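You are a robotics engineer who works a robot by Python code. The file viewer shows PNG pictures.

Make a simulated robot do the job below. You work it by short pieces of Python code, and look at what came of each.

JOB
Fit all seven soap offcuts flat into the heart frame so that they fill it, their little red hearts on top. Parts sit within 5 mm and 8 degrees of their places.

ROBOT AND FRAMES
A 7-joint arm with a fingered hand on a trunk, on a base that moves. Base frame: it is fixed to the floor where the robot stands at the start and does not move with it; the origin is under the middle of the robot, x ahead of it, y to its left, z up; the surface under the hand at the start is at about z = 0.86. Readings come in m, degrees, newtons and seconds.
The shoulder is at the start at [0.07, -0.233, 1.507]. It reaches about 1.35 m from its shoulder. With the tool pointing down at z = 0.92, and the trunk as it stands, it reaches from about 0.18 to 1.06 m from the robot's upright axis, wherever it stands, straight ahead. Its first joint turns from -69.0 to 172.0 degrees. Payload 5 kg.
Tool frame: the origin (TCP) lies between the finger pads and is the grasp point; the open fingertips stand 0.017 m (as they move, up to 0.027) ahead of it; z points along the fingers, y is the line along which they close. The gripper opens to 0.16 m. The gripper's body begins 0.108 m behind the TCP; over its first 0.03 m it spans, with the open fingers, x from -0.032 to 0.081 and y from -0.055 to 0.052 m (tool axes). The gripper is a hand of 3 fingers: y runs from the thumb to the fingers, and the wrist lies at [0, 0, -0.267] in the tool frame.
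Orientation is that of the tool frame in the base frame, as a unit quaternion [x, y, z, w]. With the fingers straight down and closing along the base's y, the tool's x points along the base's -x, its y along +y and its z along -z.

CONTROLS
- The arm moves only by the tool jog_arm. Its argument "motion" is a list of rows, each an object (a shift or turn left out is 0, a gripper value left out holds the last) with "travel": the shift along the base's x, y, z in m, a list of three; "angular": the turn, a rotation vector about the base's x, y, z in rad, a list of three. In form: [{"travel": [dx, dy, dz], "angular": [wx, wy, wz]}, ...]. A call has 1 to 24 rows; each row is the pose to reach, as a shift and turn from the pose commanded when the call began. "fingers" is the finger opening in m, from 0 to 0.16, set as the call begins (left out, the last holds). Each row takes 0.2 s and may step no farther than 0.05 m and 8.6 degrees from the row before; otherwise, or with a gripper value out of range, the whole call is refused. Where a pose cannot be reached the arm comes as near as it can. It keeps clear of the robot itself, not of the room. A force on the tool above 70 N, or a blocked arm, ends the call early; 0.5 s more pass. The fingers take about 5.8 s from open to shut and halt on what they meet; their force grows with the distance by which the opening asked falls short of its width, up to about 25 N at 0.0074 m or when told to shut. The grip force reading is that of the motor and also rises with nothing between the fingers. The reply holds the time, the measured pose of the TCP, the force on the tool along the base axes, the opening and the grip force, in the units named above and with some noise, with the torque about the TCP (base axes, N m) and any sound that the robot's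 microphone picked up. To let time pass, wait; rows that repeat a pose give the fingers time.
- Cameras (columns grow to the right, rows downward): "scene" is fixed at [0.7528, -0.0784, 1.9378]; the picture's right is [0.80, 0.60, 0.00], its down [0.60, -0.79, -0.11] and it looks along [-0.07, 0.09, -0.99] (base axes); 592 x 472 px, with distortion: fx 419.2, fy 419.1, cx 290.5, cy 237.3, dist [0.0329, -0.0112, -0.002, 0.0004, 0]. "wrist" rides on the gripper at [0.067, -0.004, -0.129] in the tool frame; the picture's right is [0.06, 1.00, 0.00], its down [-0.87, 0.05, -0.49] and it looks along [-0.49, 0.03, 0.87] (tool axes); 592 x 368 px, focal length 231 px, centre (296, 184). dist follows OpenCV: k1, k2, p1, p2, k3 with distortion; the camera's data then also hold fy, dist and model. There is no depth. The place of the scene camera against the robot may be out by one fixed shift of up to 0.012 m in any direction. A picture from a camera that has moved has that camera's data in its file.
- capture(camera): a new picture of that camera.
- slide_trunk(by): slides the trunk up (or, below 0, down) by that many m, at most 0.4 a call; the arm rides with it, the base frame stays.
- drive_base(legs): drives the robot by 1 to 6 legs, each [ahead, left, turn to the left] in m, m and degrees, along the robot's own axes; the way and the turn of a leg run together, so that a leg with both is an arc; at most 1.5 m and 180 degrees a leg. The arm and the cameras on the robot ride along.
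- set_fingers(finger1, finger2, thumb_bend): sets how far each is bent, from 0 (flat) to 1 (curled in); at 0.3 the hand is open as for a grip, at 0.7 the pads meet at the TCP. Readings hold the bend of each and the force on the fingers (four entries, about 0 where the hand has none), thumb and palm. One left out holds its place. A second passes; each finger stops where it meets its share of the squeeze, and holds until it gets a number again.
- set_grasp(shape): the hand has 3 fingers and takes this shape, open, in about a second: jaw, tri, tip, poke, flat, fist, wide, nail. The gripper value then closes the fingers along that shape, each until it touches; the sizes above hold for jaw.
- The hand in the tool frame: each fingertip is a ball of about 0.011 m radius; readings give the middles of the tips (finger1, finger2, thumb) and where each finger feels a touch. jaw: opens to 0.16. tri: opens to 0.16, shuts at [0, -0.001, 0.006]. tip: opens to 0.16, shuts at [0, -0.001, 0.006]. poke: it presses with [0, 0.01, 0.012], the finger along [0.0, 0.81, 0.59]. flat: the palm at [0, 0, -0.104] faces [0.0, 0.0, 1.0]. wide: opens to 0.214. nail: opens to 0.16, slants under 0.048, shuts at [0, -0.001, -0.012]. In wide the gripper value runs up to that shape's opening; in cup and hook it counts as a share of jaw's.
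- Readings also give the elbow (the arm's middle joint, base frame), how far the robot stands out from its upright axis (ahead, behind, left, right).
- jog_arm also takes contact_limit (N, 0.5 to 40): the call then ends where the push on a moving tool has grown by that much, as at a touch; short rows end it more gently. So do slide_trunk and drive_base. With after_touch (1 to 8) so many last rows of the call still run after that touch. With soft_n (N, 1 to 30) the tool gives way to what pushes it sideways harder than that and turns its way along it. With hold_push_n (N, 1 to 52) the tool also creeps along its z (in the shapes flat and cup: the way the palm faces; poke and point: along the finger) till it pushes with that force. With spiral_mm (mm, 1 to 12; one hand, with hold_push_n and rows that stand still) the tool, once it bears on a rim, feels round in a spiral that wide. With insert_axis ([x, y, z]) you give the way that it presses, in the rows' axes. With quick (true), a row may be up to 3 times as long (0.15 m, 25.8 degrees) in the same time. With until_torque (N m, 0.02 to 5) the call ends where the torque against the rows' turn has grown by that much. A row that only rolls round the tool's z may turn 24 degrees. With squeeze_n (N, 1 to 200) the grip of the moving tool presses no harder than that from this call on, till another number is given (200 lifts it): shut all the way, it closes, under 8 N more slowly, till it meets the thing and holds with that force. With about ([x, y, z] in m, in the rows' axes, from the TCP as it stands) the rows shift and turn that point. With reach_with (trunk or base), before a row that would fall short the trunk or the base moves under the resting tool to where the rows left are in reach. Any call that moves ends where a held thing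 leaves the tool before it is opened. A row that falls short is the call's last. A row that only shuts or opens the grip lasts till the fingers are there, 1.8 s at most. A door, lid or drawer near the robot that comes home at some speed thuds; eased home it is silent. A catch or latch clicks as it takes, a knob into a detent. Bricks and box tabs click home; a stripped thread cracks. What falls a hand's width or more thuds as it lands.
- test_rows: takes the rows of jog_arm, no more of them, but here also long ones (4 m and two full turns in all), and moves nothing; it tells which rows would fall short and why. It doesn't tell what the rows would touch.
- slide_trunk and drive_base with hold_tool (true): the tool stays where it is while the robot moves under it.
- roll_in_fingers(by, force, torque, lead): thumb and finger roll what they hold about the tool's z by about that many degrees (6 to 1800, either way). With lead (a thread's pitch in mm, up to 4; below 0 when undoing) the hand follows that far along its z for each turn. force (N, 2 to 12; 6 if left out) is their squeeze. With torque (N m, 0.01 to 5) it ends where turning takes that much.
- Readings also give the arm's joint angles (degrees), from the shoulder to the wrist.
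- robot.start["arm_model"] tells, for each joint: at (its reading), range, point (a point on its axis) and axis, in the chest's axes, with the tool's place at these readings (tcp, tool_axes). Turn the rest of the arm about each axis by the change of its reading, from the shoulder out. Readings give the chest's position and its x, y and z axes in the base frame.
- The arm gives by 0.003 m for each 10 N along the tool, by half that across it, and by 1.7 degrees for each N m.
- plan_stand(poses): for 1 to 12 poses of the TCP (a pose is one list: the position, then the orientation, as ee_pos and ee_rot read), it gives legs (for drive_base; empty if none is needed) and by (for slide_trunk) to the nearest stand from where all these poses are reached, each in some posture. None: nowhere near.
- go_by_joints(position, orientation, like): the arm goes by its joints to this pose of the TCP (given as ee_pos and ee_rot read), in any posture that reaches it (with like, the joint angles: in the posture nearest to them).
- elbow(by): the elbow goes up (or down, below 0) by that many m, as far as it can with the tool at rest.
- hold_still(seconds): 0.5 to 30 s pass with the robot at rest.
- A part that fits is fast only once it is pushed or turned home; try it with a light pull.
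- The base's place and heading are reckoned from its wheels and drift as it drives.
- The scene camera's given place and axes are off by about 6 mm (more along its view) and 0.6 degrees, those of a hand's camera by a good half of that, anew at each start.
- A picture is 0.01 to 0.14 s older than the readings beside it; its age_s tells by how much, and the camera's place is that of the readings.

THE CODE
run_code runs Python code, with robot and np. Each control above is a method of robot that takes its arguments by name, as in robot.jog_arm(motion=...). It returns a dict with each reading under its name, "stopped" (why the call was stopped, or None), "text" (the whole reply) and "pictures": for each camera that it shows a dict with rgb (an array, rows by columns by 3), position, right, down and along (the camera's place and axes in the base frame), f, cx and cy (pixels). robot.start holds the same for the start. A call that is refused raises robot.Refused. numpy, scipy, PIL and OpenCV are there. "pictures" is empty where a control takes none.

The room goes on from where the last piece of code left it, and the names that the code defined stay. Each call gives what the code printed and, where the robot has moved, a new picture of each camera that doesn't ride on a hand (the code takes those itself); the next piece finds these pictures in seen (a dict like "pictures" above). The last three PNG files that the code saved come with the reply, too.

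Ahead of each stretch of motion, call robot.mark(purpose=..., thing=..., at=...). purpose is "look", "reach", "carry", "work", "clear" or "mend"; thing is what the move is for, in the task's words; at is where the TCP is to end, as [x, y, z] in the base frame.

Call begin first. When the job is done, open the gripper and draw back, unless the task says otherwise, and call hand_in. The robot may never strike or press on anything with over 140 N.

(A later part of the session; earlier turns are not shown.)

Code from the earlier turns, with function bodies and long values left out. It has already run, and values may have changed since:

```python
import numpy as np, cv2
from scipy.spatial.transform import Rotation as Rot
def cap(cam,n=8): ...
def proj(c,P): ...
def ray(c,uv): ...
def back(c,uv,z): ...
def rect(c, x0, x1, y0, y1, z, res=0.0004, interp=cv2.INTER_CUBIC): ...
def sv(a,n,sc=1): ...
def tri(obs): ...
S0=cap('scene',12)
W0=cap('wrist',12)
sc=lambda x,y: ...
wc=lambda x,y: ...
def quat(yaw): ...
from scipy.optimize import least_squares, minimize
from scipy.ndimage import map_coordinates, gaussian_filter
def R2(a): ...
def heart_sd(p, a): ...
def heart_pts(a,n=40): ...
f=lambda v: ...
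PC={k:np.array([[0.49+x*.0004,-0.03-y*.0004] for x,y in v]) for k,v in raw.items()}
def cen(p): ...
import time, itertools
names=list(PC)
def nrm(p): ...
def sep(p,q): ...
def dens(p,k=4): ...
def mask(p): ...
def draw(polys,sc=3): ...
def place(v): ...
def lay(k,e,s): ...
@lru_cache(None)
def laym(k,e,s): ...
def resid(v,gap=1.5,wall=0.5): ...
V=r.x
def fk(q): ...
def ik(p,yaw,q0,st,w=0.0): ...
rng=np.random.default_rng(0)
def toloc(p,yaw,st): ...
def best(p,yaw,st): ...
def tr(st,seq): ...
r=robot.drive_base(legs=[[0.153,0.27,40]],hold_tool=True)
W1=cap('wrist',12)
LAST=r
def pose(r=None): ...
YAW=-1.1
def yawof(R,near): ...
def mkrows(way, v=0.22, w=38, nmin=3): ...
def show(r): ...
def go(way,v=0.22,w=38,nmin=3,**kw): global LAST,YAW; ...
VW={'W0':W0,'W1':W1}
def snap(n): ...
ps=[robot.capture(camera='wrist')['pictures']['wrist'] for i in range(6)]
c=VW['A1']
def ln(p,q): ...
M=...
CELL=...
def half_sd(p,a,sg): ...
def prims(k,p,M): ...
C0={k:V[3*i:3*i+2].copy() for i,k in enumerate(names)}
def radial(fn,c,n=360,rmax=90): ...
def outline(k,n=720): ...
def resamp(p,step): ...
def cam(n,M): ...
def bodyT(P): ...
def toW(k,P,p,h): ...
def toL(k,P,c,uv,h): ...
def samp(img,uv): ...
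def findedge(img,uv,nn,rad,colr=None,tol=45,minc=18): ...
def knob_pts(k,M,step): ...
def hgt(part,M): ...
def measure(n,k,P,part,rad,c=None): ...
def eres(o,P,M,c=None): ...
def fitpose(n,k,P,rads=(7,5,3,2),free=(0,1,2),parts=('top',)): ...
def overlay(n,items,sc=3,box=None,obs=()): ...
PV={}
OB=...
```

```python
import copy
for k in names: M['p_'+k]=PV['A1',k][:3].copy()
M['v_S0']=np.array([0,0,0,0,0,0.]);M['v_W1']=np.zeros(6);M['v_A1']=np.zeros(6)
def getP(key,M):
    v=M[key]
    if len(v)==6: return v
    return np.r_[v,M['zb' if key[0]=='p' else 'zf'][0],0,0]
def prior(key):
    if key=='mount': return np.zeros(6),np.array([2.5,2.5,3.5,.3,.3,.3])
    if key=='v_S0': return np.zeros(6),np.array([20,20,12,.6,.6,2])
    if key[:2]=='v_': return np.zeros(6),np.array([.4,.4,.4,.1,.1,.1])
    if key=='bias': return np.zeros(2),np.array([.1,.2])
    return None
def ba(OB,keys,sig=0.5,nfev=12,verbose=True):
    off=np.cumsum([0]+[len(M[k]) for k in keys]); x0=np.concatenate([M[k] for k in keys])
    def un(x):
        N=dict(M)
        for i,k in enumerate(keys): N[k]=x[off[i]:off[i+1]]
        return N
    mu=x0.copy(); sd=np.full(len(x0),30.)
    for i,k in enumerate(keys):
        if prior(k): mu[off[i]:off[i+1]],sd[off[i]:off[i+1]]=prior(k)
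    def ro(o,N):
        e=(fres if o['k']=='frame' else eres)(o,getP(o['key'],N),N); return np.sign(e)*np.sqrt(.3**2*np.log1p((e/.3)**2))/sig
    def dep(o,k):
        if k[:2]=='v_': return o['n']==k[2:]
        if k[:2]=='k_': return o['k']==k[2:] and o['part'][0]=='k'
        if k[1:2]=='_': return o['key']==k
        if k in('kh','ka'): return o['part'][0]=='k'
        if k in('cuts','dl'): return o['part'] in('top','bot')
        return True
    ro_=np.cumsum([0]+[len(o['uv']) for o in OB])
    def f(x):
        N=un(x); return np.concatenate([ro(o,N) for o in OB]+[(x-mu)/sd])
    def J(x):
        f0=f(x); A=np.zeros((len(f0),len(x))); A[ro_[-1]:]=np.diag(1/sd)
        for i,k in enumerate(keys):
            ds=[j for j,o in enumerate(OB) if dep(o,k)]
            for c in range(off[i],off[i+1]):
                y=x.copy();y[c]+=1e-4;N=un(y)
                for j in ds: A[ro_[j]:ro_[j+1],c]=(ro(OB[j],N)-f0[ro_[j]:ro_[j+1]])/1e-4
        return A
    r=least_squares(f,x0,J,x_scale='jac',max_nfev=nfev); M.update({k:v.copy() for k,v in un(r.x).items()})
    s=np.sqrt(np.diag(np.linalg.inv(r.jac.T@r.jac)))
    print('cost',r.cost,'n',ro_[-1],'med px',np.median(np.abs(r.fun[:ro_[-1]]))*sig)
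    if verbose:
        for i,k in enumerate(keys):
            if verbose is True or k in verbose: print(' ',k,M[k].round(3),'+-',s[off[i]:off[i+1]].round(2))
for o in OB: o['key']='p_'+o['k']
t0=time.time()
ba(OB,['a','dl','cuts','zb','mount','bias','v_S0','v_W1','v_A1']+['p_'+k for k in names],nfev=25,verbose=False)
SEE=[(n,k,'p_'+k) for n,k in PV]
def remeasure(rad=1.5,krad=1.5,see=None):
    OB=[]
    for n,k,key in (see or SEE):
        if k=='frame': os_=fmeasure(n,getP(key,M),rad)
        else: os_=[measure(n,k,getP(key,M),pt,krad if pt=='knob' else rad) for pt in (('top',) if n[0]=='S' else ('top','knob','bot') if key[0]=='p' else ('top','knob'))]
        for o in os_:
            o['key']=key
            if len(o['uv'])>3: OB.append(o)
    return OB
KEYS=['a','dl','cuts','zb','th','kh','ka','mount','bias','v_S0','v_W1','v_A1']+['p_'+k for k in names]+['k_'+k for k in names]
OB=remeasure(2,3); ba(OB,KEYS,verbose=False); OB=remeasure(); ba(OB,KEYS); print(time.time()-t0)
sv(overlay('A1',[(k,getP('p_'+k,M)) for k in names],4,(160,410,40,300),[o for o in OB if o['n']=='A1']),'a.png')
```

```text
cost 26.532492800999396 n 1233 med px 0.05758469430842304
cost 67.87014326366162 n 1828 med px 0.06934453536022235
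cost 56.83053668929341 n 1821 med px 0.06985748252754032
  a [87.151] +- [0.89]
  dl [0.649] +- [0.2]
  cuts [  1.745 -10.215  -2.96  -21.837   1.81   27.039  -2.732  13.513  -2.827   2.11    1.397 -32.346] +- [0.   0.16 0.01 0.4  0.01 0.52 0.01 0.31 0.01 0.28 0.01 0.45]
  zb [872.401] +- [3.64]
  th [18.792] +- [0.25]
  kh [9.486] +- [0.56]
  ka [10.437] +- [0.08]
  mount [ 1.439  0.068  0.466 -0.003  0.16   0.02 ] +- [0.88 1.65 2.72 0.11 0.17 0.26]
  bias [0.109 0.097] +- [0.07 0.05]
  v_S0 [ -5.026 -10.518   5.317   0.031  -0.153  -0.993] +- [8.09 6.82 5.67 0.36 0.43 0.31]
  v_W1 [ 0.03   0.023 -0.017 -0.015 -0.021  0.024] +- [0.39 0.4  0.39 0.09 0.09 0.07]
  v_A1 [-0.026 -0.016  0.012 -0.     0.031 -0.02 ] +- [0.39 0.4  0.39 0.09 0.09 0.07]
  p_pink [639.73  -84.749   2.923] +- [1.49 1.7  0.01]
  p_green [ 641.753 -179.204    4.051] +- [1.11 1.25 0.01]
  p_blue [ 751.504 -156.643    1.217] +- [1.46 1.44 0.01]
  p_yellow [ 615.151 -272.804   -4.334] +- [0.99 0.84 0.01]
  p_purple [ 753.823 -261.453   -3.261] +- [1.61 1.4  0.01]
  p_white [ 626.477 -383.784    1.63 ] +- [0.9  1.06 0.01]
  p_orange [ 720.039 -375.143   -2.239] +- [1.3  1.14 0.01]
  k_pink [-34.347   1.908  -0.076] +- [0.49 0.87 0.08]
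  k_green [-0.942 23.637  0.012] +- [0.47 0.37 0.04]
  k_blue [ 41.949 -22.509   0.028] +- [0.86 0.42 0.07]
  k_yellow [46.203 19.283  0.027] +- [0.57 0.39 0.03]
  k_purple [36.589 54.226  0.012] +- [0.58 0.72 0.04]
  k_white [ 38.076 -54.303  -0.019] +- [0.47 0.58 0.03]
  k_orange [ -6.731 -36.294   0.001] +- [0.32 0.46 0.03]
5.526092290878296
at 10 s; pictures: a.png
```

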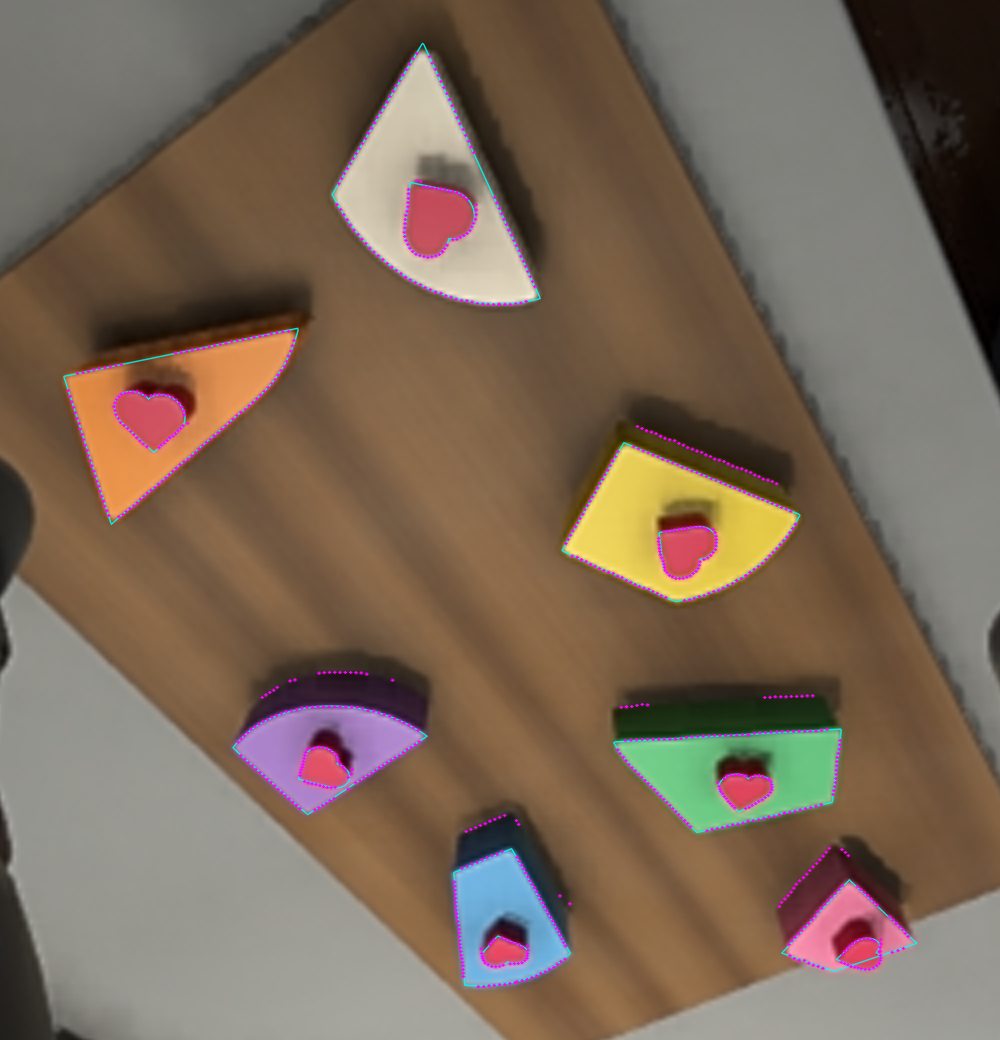

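```python
LAST=robot.set_grasp(shape='tip'); print(LAST['text']); snap('A1b')
```

```text
t: 10.5
ee_pos: [0.6237, -0.3378, 1.0026]
ee_rot: [-0.461, 0.887, 0.002, 0.002]
wrist_force: [0.2, 0.0, -0.1]
wrist_torque: [-0.01, 0.02, 0.03]
width: 0.1601
gripper_force: 0.1
shape: tip
bend: [0.3, 0.3, 0.3]
finger forces: [0.0, 0.2, 0.0, 0.1, 0.0, 0.0]
fingertips: [[0.0153, 0.0897, 0.0064], [-0.0145, 0.0907, 0.0063], [0.0005, -0.0914, 0.0046]]
joint angles: [112.1, 52.8, 105.3, 111.3, 54.9, 0.7, 1.3]
elbow: [0.7716, -0.0222, 1.6158]
trunk travel left (down, up): [-0.897, 0.043]
robot x, y, heading: [0.0479, 0.2977, 38.9]
stands out: [0.462, 0.28, 0.28, 0.961]
chest position: [0.0583, 0.2923, 1.5069]
chest axes: [[0.7793, 0.6267, -0.0019], [-0.6267, 0.7793, 0.0066], [0.0056, -0.004, 1.0]]
at 11 s; pictures: scene, w.png
```

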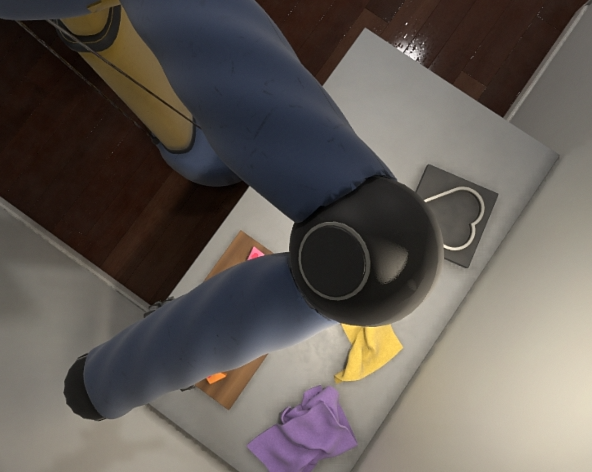

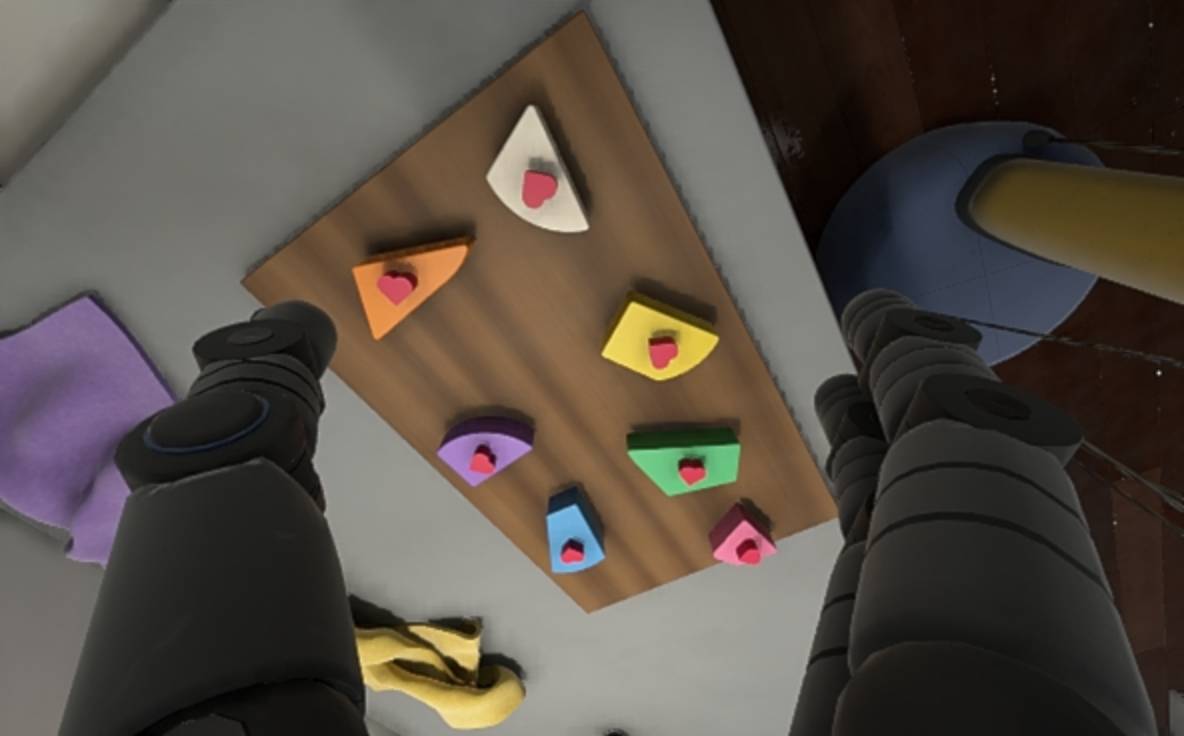

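```python
def knobW(k,P=None):
    P=getP('p_'+k,M) if P is None else P
    return toW(k,P,M['k_'+k][None,:2],M['th'][0])[0],np.degrees(P[2])
kw,an=knobW('white'); print(kw,an)
go([(kw[0],kw[1],0.945,an+90)],w=40,fingers=0.04)
c=snap('A2')
```

```text
[ 0.6255 -0.3815  0.8912] 93.40402425402159
{'stopped': None, 't': 14.8, 'ee_pos': [0.6254, -0.3816, 0.945], 'ee_rot': [1.0, 0.031, 0.003, -0.003], 'wrist_force': [0.3, -0.3, -0.9], 'wrist_torque': [0.0, -0.01, 0.04], 'width': 0.0396, 'gripper_force': 0.0, 'finger forces': [0.1, 0.1, 0.0, 0.0, 0.0, 0.1], 'fingertips': [[0.0142, 0.0305, 0.0065], [-0.015, 0.03, 0.0058], [-0.0005, -0.0324, 0.0057]], 'joint angles': [90.1, 55.1, 115.2, 102.1, 65.5, -5.7, -120.9], 'sound': None}
at 15 s; pictures: scene, w.png
```

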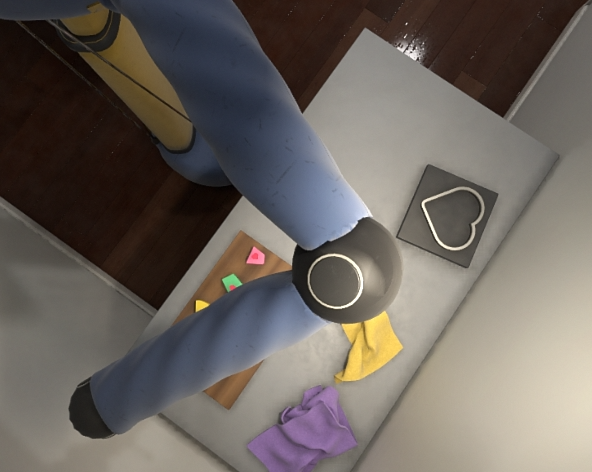

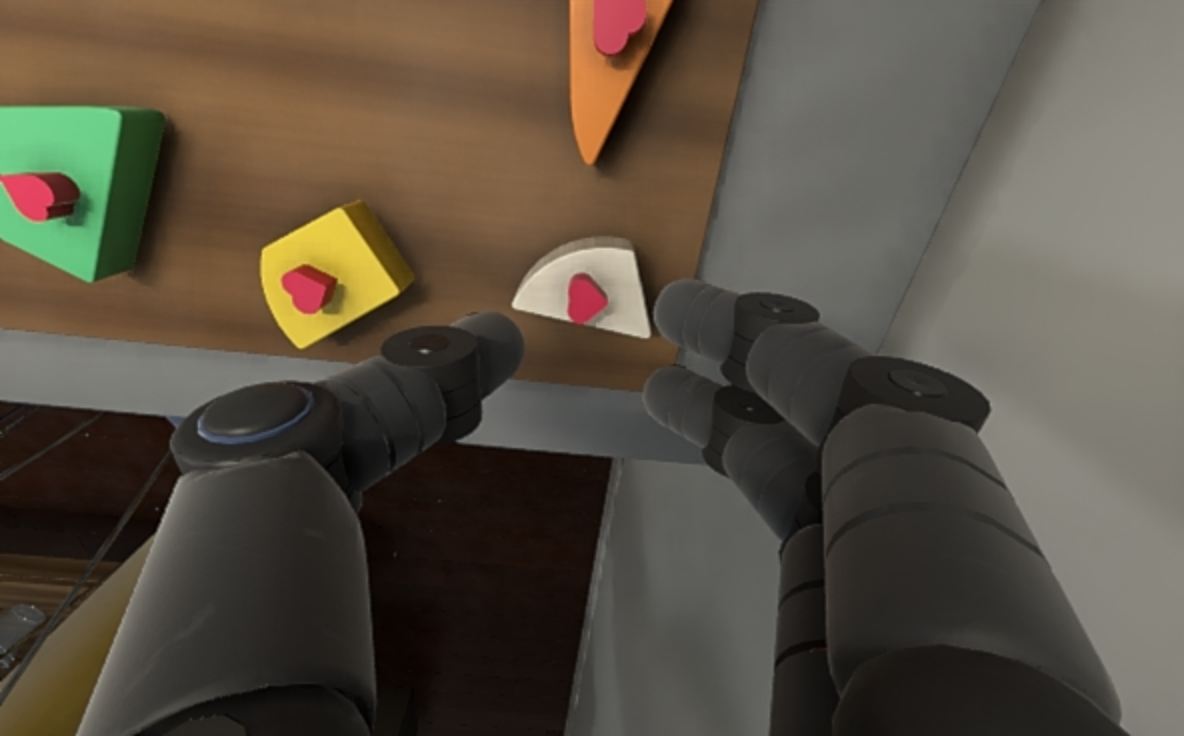

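```python
def addview(n,items,rad=4,verbose=('a','dl','zb','th','kh','ka','mount','bias')):
    global OB
    M['v_'+n]=np.zeros(6); KEYS.append('v_'+n); new=[(n,k,key) for k,key in items]
    for k,key in items:
        if key not in KEYS: KEYS.append(key)
    ba(OB+remeasure(rad,rad,new),KEYS,verbose=False); SEE.extend(new)
    OB=remeasure(); ba(OB,KEYS,verbose=list(verbose)+['v_'+n]+[key for k,key in items])
    sv(overlay(n,[(k,getP(key,M)) for k,key in items],3,None,[o for o in OB if o['n']==n]),'a.png')
addview('A2',[(k,'p_'+k) for k in ('white','yellow','green','orange')])
print(knobW('white'))
c=cam('A2',M); p,R=pose(); im=cv2.resize(c['rgb'].astype(np.uint8),None,fx=5,fy=5,interpolation=cv2.INTER_CUBIC)
for t in LAST['fingertips']:
    W=p+R.apply(t); d=rng.normal(size=(3000,3)); d/=np.linalg.norm(d,axis=1)[:,None]
    cv2.polylines(im,[cv2.convexHull(((proj(c,W+d*.011)+.5)*5).astype(np.int32))],True,(0,255,0))
sv(im[500:1250,900:2200]*1.4,'b.png')
```

```text
cost 106.27204440878177 n 2326 med px 0.07024812180993463
cost 93.81340578307433 n 2533 med px 0.07485466060195178
  a [87.028] +- [0.62]
  dl [0.546] +- [0.15]
  zb [871.528] +- [3.26]
  th [19.112] +- [0.14]
  kh [10.014] +- [0.17]
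  ka [10.467] +- [0.05]
  mount [ 1.477 -0.609 -0.226  0.1    0.072  0.179] +- [0.45 1.55 2.66 0.09 0.14 0.24]
  bias [0.08  0.078] +- [0.04 0.04]
  p_green [ 641.375 -179.875    4.052] +- [0.92 0.8  0.01]
  p_yellow [ 614.273 -273.468   -4.335] +- [0.6  0.43 0.01]
  p_white [ 625.486 -384.797    1.624] +- [0.46 0.46 0.01]
  p_orange [ 718.973 -376.411   -2.242] +- [0.58 0.59 0.01]
  v_A2 [ 0.152  0.127  0.042  0.004 -0.039  0.023] +- [0.39 0.38 0.34 0.08 0.09 0.06]
(array([ 0.6245, -0.3825,  0.8906]), np.float64(93.07174629227528))
at 15 s; pictures: a.png, b.png
```

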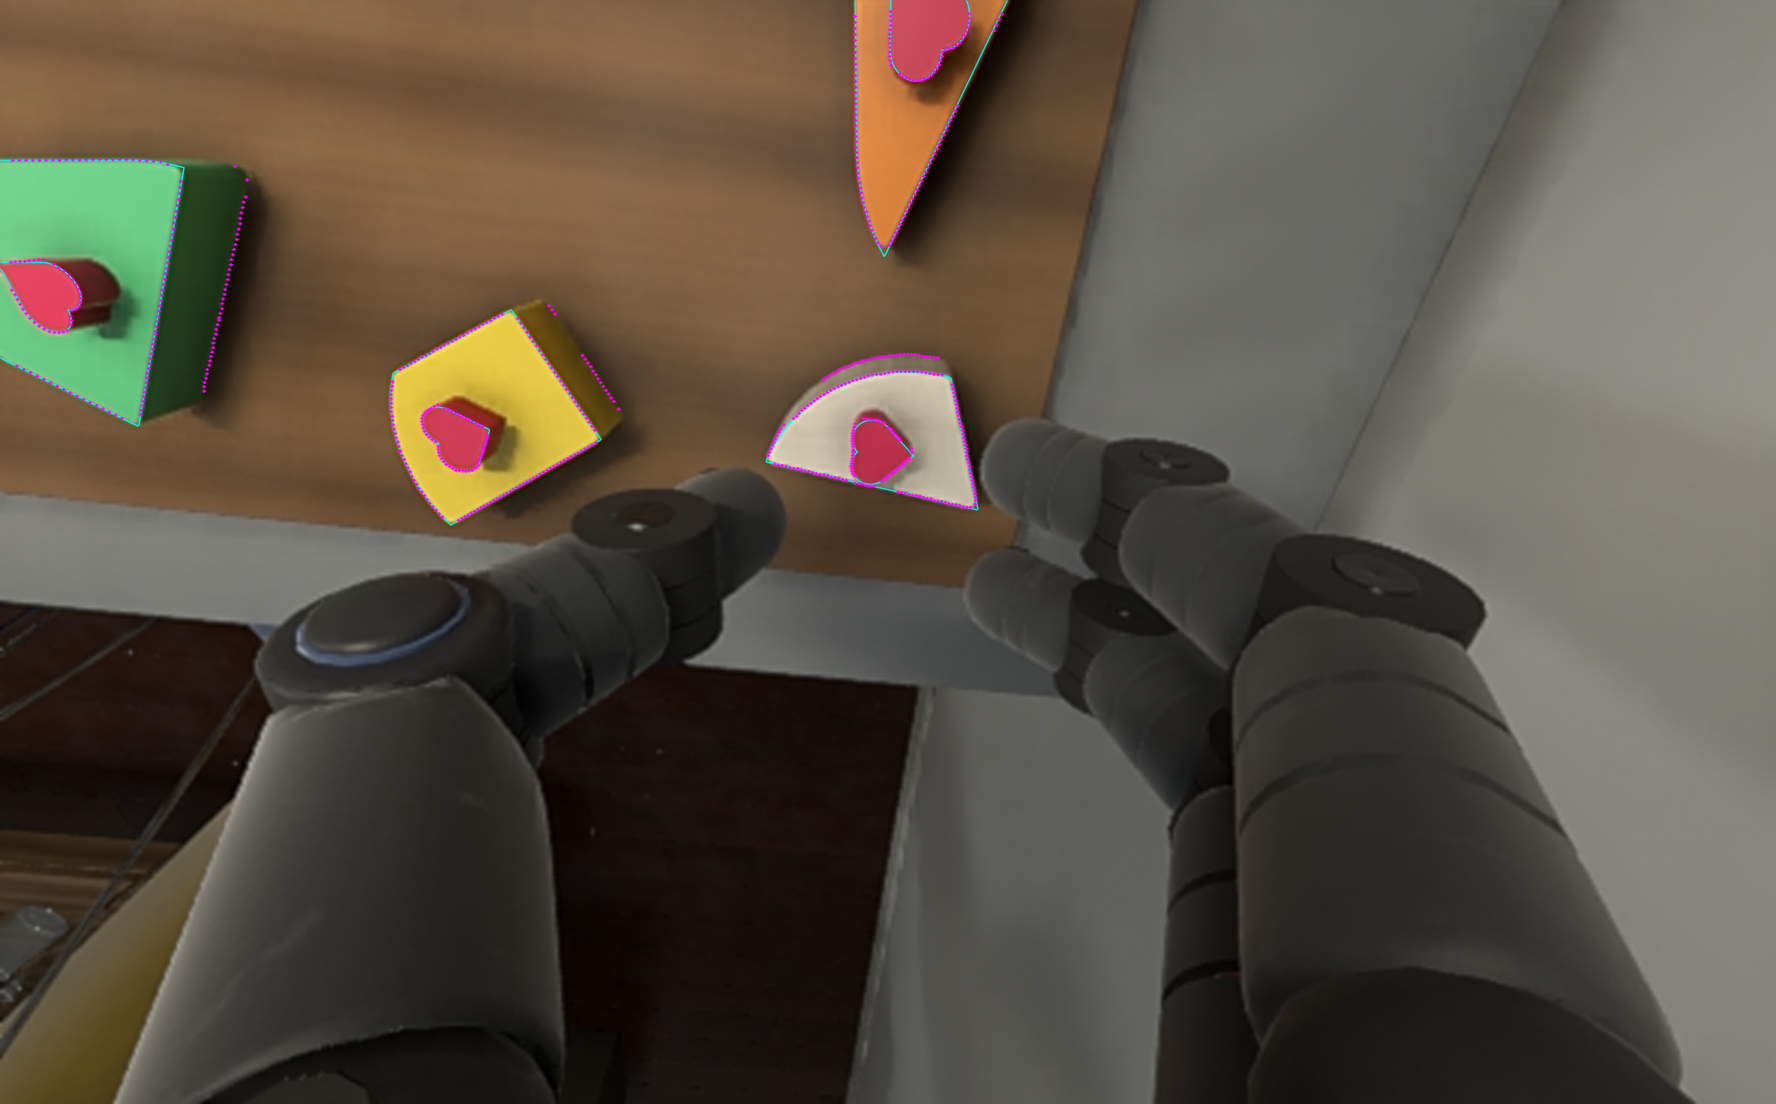

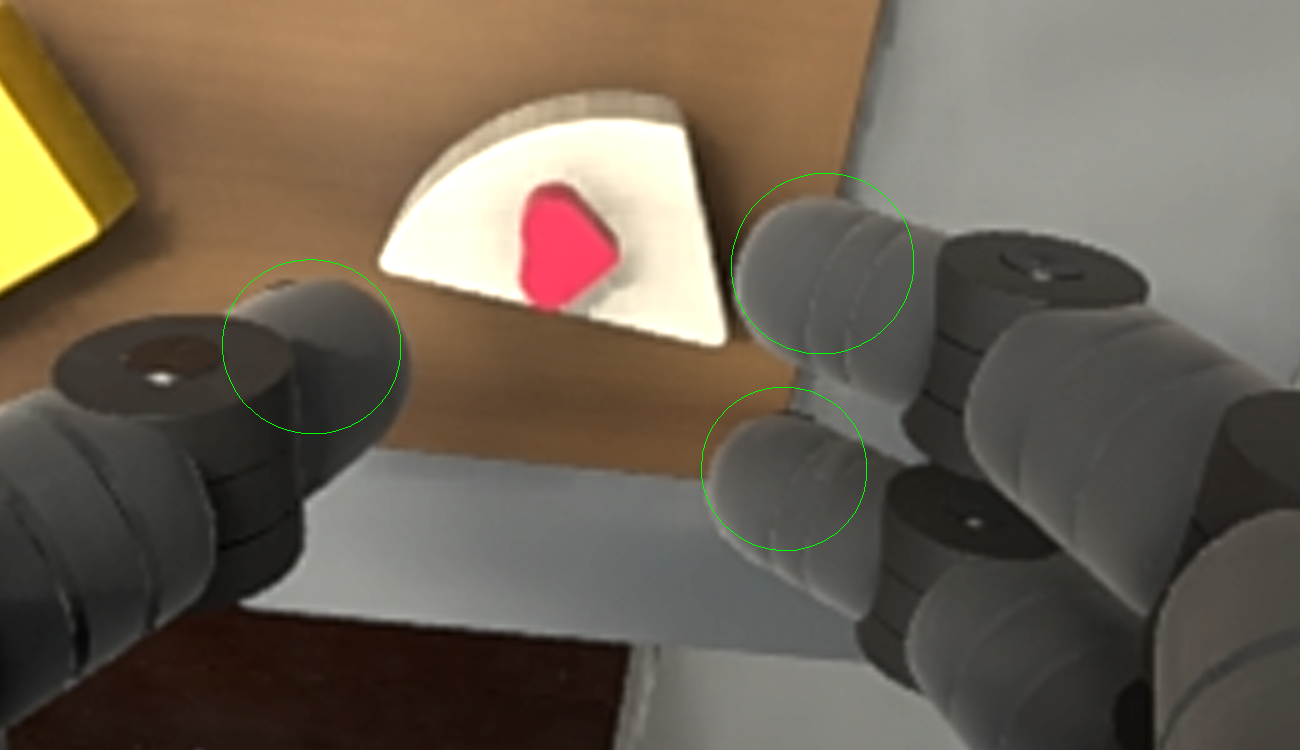

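```python
def grasp_xy(k,off=5.3,rel=0):
    kw,an=knobW(k); return kw[:2]+R2(np.radians(an))@[off/1000,0],an+90+rel
gx,gy=grasp_xy('white')
go([(*gx,0.912,gy)],v=0.06,fingers=0.018)
snap('A3')
r=robot.jog_arm(motion=[{'travel':[0,0,-0.001*(i+1)]} for i in range(13)],contact_limit=2); LAST=r; print(r['text'])
c=snap('A4')
```

```text
{'stopped': None, 't': 16.2, 'ee_pos': [0.6235, -0.3775, 0.9107], 'ee_rot': [1.0, 0.027, -0.001, 0.001], 'wrist_force': [0.6, 0.0, 0.7], 'wrist_torque': [0.0, -0.01, 0.01], 'width': 0.0181, 'gripper_force': 0.1, 'finger forces': [0.1, 0.1, 0.0, 0.0, 0.1, 0.0], 'fingertips': [[0.0148, 0.0177, 0.0051], [-0.0153, 0.0174, 0.0046], [0.0004, -0.0157, 0.003]], 'joint angles': [89.6, 55.8, 119.3, 101.2, 61.3, -5.9, -119.9], 'sound': None}
t: 17.9
ee_pos: [0.6241, -0.3779, 0.9066]
ee_rot: [1.0, 0.027, -0.001, 0.001]
wrist_force: [-0.5, 0.4, 0.8]
wrist_torque: [0.03, -0.02, 0.01]
width: 0.0189
gripper_force: 0.1
shape: tip
bend: [0.66, 0.66, 0.65]
finger forces: [0.1, 0.0, 0.0, 0.1, 1.1, 0.0]
fingertips: [[0.0147, 0.0191, 0.0065], [-0.0157, 0.0187, 0.0055], [-0.0006, -0.0208, 0.0057]]
touch: [-, -, [-0.0005, -0.0247, 0.0185]]
joint angles: [89.3, 56.0, 120.0, 100.8, 60.9, -5.9, -119.8]
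elbow: [0.7785, -0.0376, 1.4831]
joints allow a turn about the tool's z of: [310.0, -60.0]
trunk travel left (down, up): [-0.894, 0.046]
robot x, y, heading: [0.0479, 0.2977, 38.9]
stands out: [0.456, 0.28, 0.28, 0.964]
chest position: [0.0585, 0.2913, 1.5026]
chest axes: [[0.7793, 0.6267, -0.0018], [-0.6267, 0.7793, 0.0067], [0.0056, -0.0041, 1.0]]
stopped in row 6: the force on the tool changed by as much as was asked; the commanded pose now lies on the row's line, as far along as the tool got
at 18 s; pictures: scene, w.png
```

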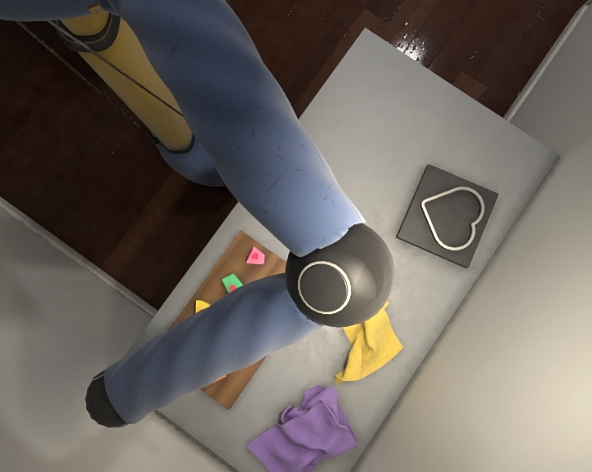

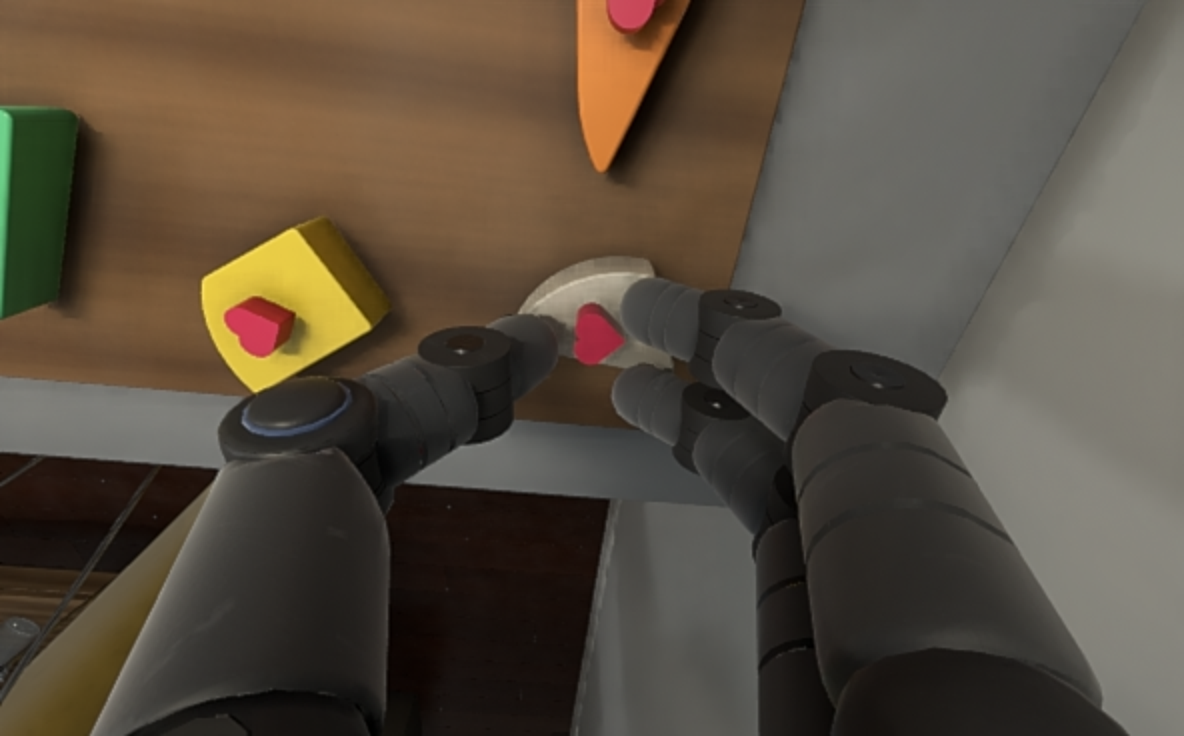

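```python
LAST=robot.jog_arm(motion=[{'travel':[0,0,0]}],fingers=0.0,squeeze_n=8); print(LAST['text'])
c=snap('A5'); sv(c['rgb'][110:240,220:380]*1.3,'b.png',7)
```

```text
t: 19.6
ee_pos: [0.6247, -0.3768, 0.907]
ee_rot: [1.0, 0.027, -0.001, 0.001]
wrist_force: [0.7, 0.5, 0.9]
mean force: [-0.08, 0.39, 0.96]
wrist_torque: [-0.02, 0.01, 0.0]
width: 0.0022
gripper_force: 5.2
shape: tip
bend: [0.68, 0.71, 0.7]
finger forces: [2.5, 0.3, 0.0, 0.1, 2.3, 0.0]
fingertips: [[0.0148, 0.0137, 0.0062], [-0.0154, 0.0081, 0.0049], [0.0003, -0.0107, 0.0039]]
touch: [[0.0092, 0.0083, 0.009], [-0.0071, 0.0047, 0.0096], [0.0006, -0.0017, 0.0092]]
joint angles: [89.4, 55.9, 120.0, 100.9, 60.9, -6.0, -119.7]
elbow: [0.7764, -0.0396, 1.4833]
joints allow a turn about the tool's z of: [310.0, -60.0]
trunk travel left (down, up): [-0.894, 0.046]
robot x, y, heading: [0.0479, 0.2977, 38.9]
stands out: [0.457, 0.28, 0.28, 0.964]
chest position: [0.0586, 0.2913, 1.5026]
chest axes: [[0.7793, 0.6267, -0.0018], [-0.6267, 0.7793, 0.0067], [0.0056, -0.0041, 1.0]]
at 20 s; pictures: scene, w.png, b.png
```

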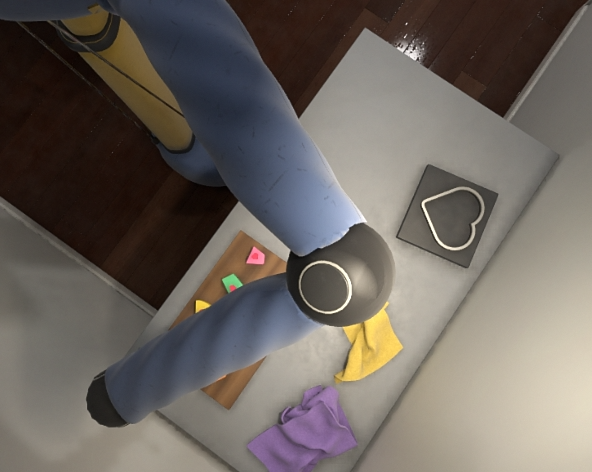

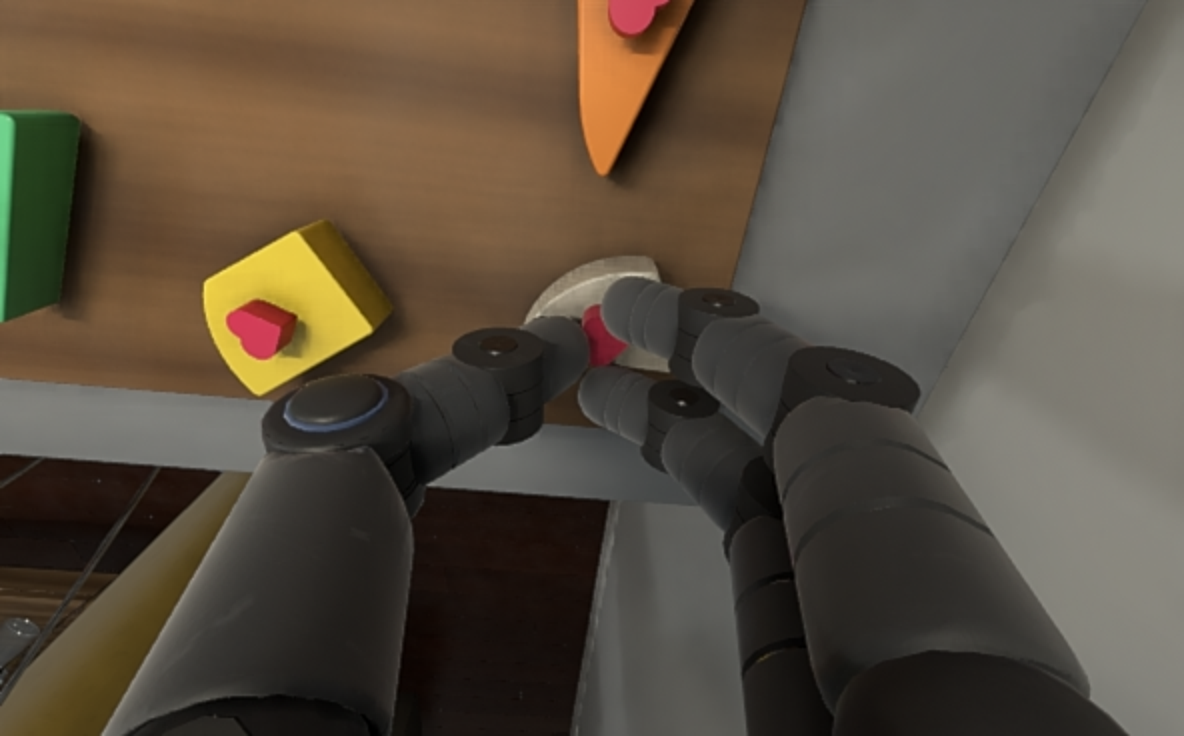

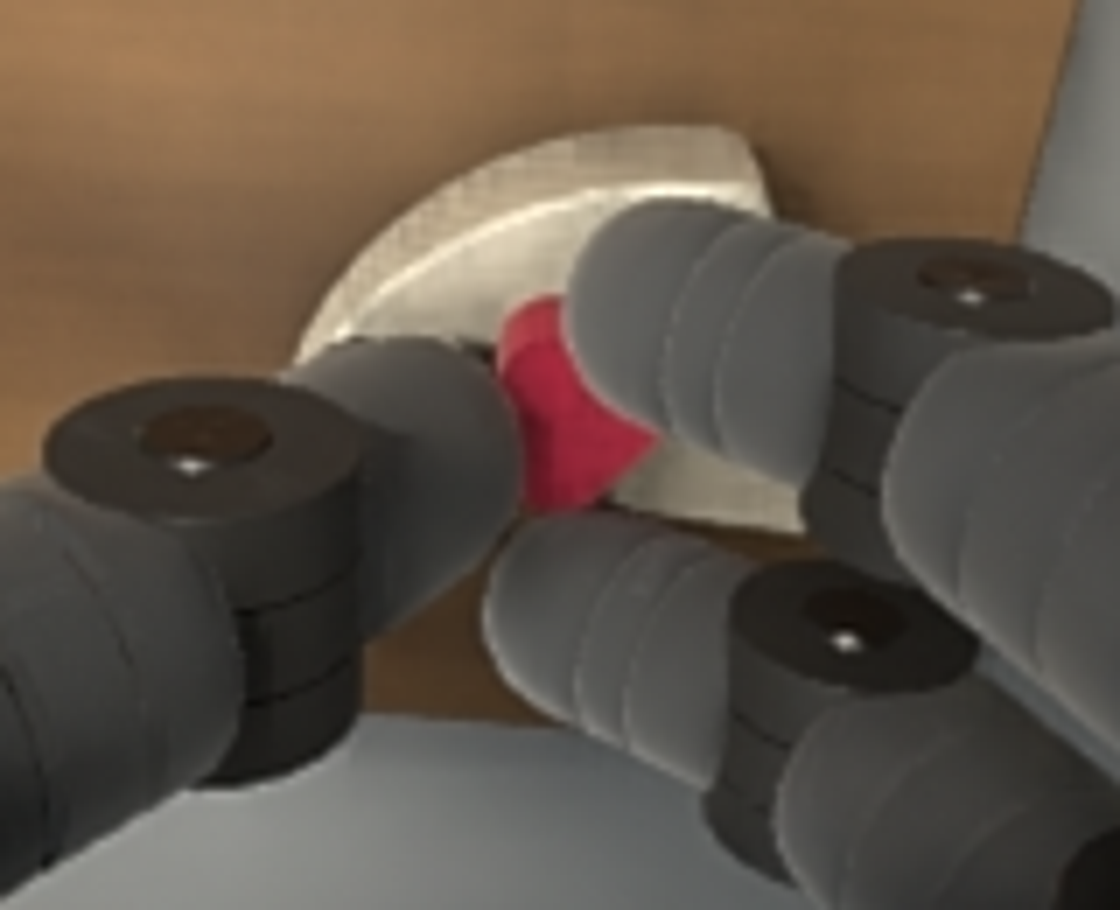

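```python
robot.mark(purpose='carry',thing='white soap offcut',at=[1.01,0.24,0.91])
LAST=robot.jog_arm(motion=[{'travel':[0,0,z]} for z in (0.002,0.006,0.010)]); print(LAST['text'])
c=snap('A6'); sv(c['rgb'][110:240,220:380]*1.3,'b.png',7)
```

```text
t: 20.7
ee_pos: [0.6243, -0.3772, 0.9165]
ee_rot: [1.0, 0.027, -0.001, 0.001]
wrist_force: [0.3, -0.1, -0.1]
wrist_torque: [-0.02, -0.01, 0.02]
width: 0.0001
gripper_force: 7.5
shape: tip
bend: [0.71, 0.71, 0.71]
finger forces: [0.0, 0.0, 0.0, 0.0, 0.0, 0.0]
fingertips: [[0.0158, 0.0088, 0.0057], [-0.0158, 0.0077, 0.0049], [0.0, -0.0076, 0.0032]]
joint angles: [89.9, 55.6, 118.5, 101.4, 61.9, -5.7, -119.9]
elbow: [0.7778, -0.0343, 1.4856]
joints allow a turn about the tool's z of: [310.0, -60.0]
trunk travel left (down, up): [-0.894, 0.046]
robot x, y, heading: [0.0479, 0.2977, 38.9]
stands out: [0.46, 0.28, 0.28, 0.964]
chest position: [0.0586, 0.2914, 1.5026]
chest axes: [[0.7793, 0.6267, -0.0019], [-0.6266, 0.7793, 0.0067], [0.0057, -0.004, 1.0]]
stopped in row 3: the held thing left the tool; the commanded pose is now the measured one
at 21 s; pictures: scene, w.png, b.png
```

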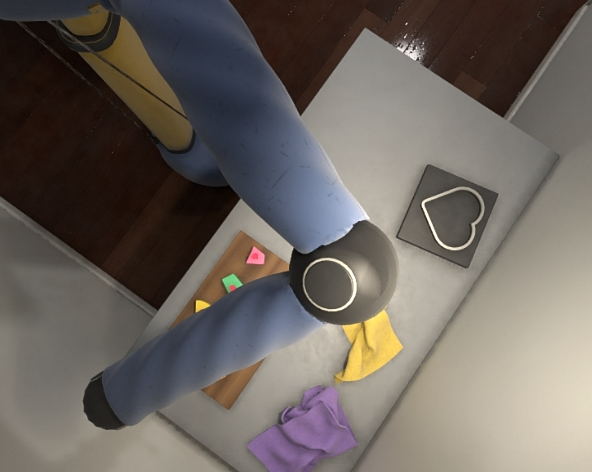

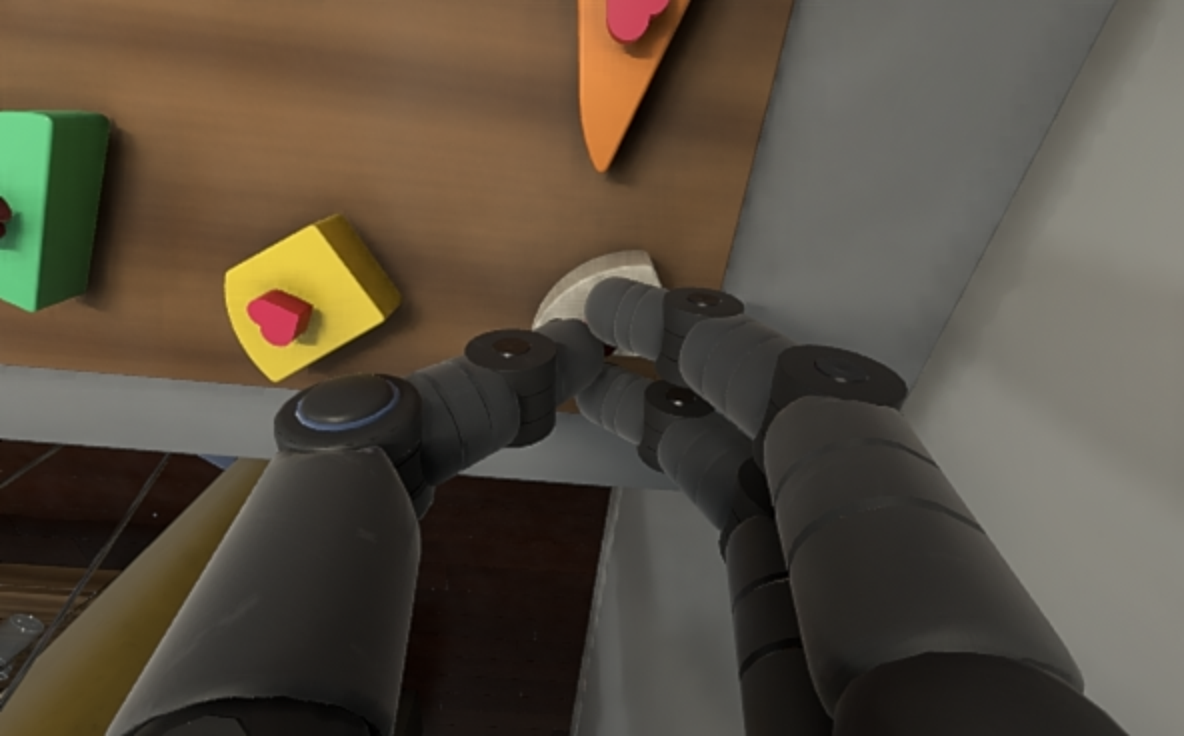

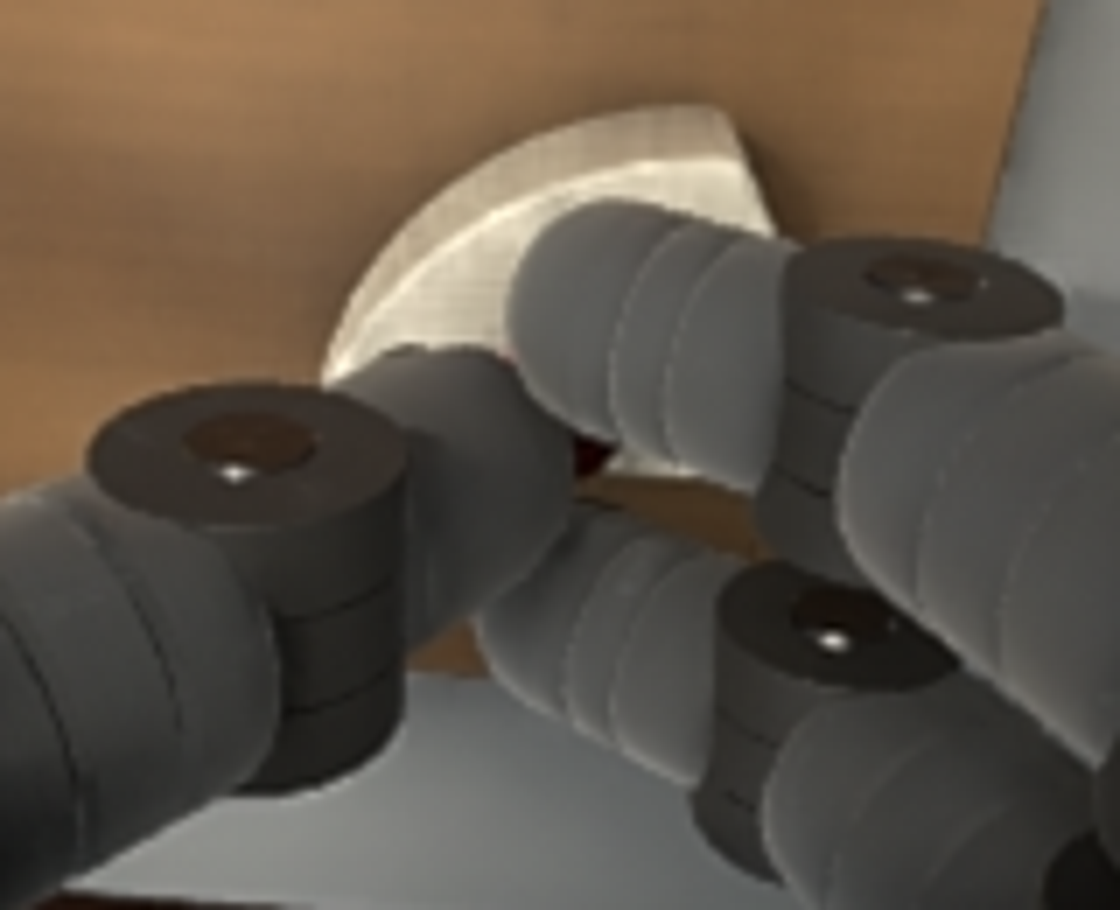

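```python
robot.mark(purpose='mend',thing='white soap offcut',at=[0.6245,-0.378,0.89])
go([(0.6245,-0.379,0.936,YAW)],v=0.08)
LAST=robot.set_grasp(shape='nail'); show(LAST)
c=snap('A7')
_pr=prior
def prior(key):
    if key=='zb': return np.array([869.0]),np.array([.5])
    return _pr(key)
P,os_,e=fitpose('A7','white',getP('p_white',M)+[0,0,.15,0,0,0],rads=(9,7,5,3,2)); print(P,e)
M['p_white2']=P[:3].copy()
addview('A7',[('white','p_white2')]+[(k,'p_'+k) for k in ('yellow','green','orange')])
```

```text
{'stopped': None, 't': 22.0, 'ee_pos': [0.6245, -0.3807, 0.9376], 'ee_rot': [1.0, 0.027, -0.001, 0.001], 'wrist_force': [1.1, 0.8, 0.0], 'wrist_torque': [-0.01, 0.02, 0.02], 'width': 0.0001, 'gripper_force': 2.6, 'finger forces': [0.0, 0.0, 0.1, 0.0, 0.0, 0.0], 'fingertips': [[0.0155, 0.0085, 0.0059], [-0.0153, 0.0068, 0.0057], [0.0, -0.0066, 0.0041]], 'joint angles': [90.9, 55.0, 115.5, 102.2, 64.0, -5.2, -120.2], 'sound': None}
{'stopped': None, 't': 23.0, 'ee_pos': [0.6246, -0.3807, 0.9375], 'ee_rot': [1.0, 0.027, -0.001, 0.001], 'wrist_force': [-0.1, 0.4, 0.4], 'wrist_torque': [0.0, -0.02, 0.0], 'width': 0.159, 'gripper_force': 0.0, 'finger forces': [0.0, 0.0, 0.0, 0.0, 0.0, 0.0], 'fingertips': [[0.0156, 0.0859, 0.0083], [-0.0155, 0.0823, 0.0091], [0.0002, -0.0854, 0.0076]], 'joint angles': [90.9, 55.0, 115.5, 102.2, 64.0, -5.2, -120.2], 'sound': None}
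[ 626.6321 -388.5288    1.8048  871.5278    0.        0.    ] 0.09174426927469065
cost 149.5363871811393 n 3160 med px 0.07783253700715416
cost 123.16769084914425 n 3171 med px 0.07659196777498845
  a [86.892] +- [0.53]
  dl [0.529] +- [0.13]
  zb [869.061] +- [0.49]
  th [19.205] +- [0.11]
  kh [10.072] +- [0.15]
  ka [10.465] +- [0.05]
  mount [ 1.166 -1.647  2.038  0.09   0.097  0.143] +- [0.42 0.49 0.93 0.08 0.14 0.24]
  bias [0.096 0.088] +- [0.04 0.04]
  p_green [ 641.643 -179.862    4.053] +- [0.91 0.69 0.01]
  p_yellow [ 614.523 -273.459   -4.333] +- [0.56 0.37 0.01]
  p_orange [ 719.301 -376.356   -2.242] +- [0.49 0.55 0.01]
  v_A7 [-0.625  0.3   -0.272  0.003  0.04   0.009] +- [0.28 0.28 0.28 0.07 0.08 0.06]
  p_white2 [ 625.838 -387.92     1.805] +- [0.37 0.44 0.01]
at 23 s; pictures: scene, w.png, a.png
```

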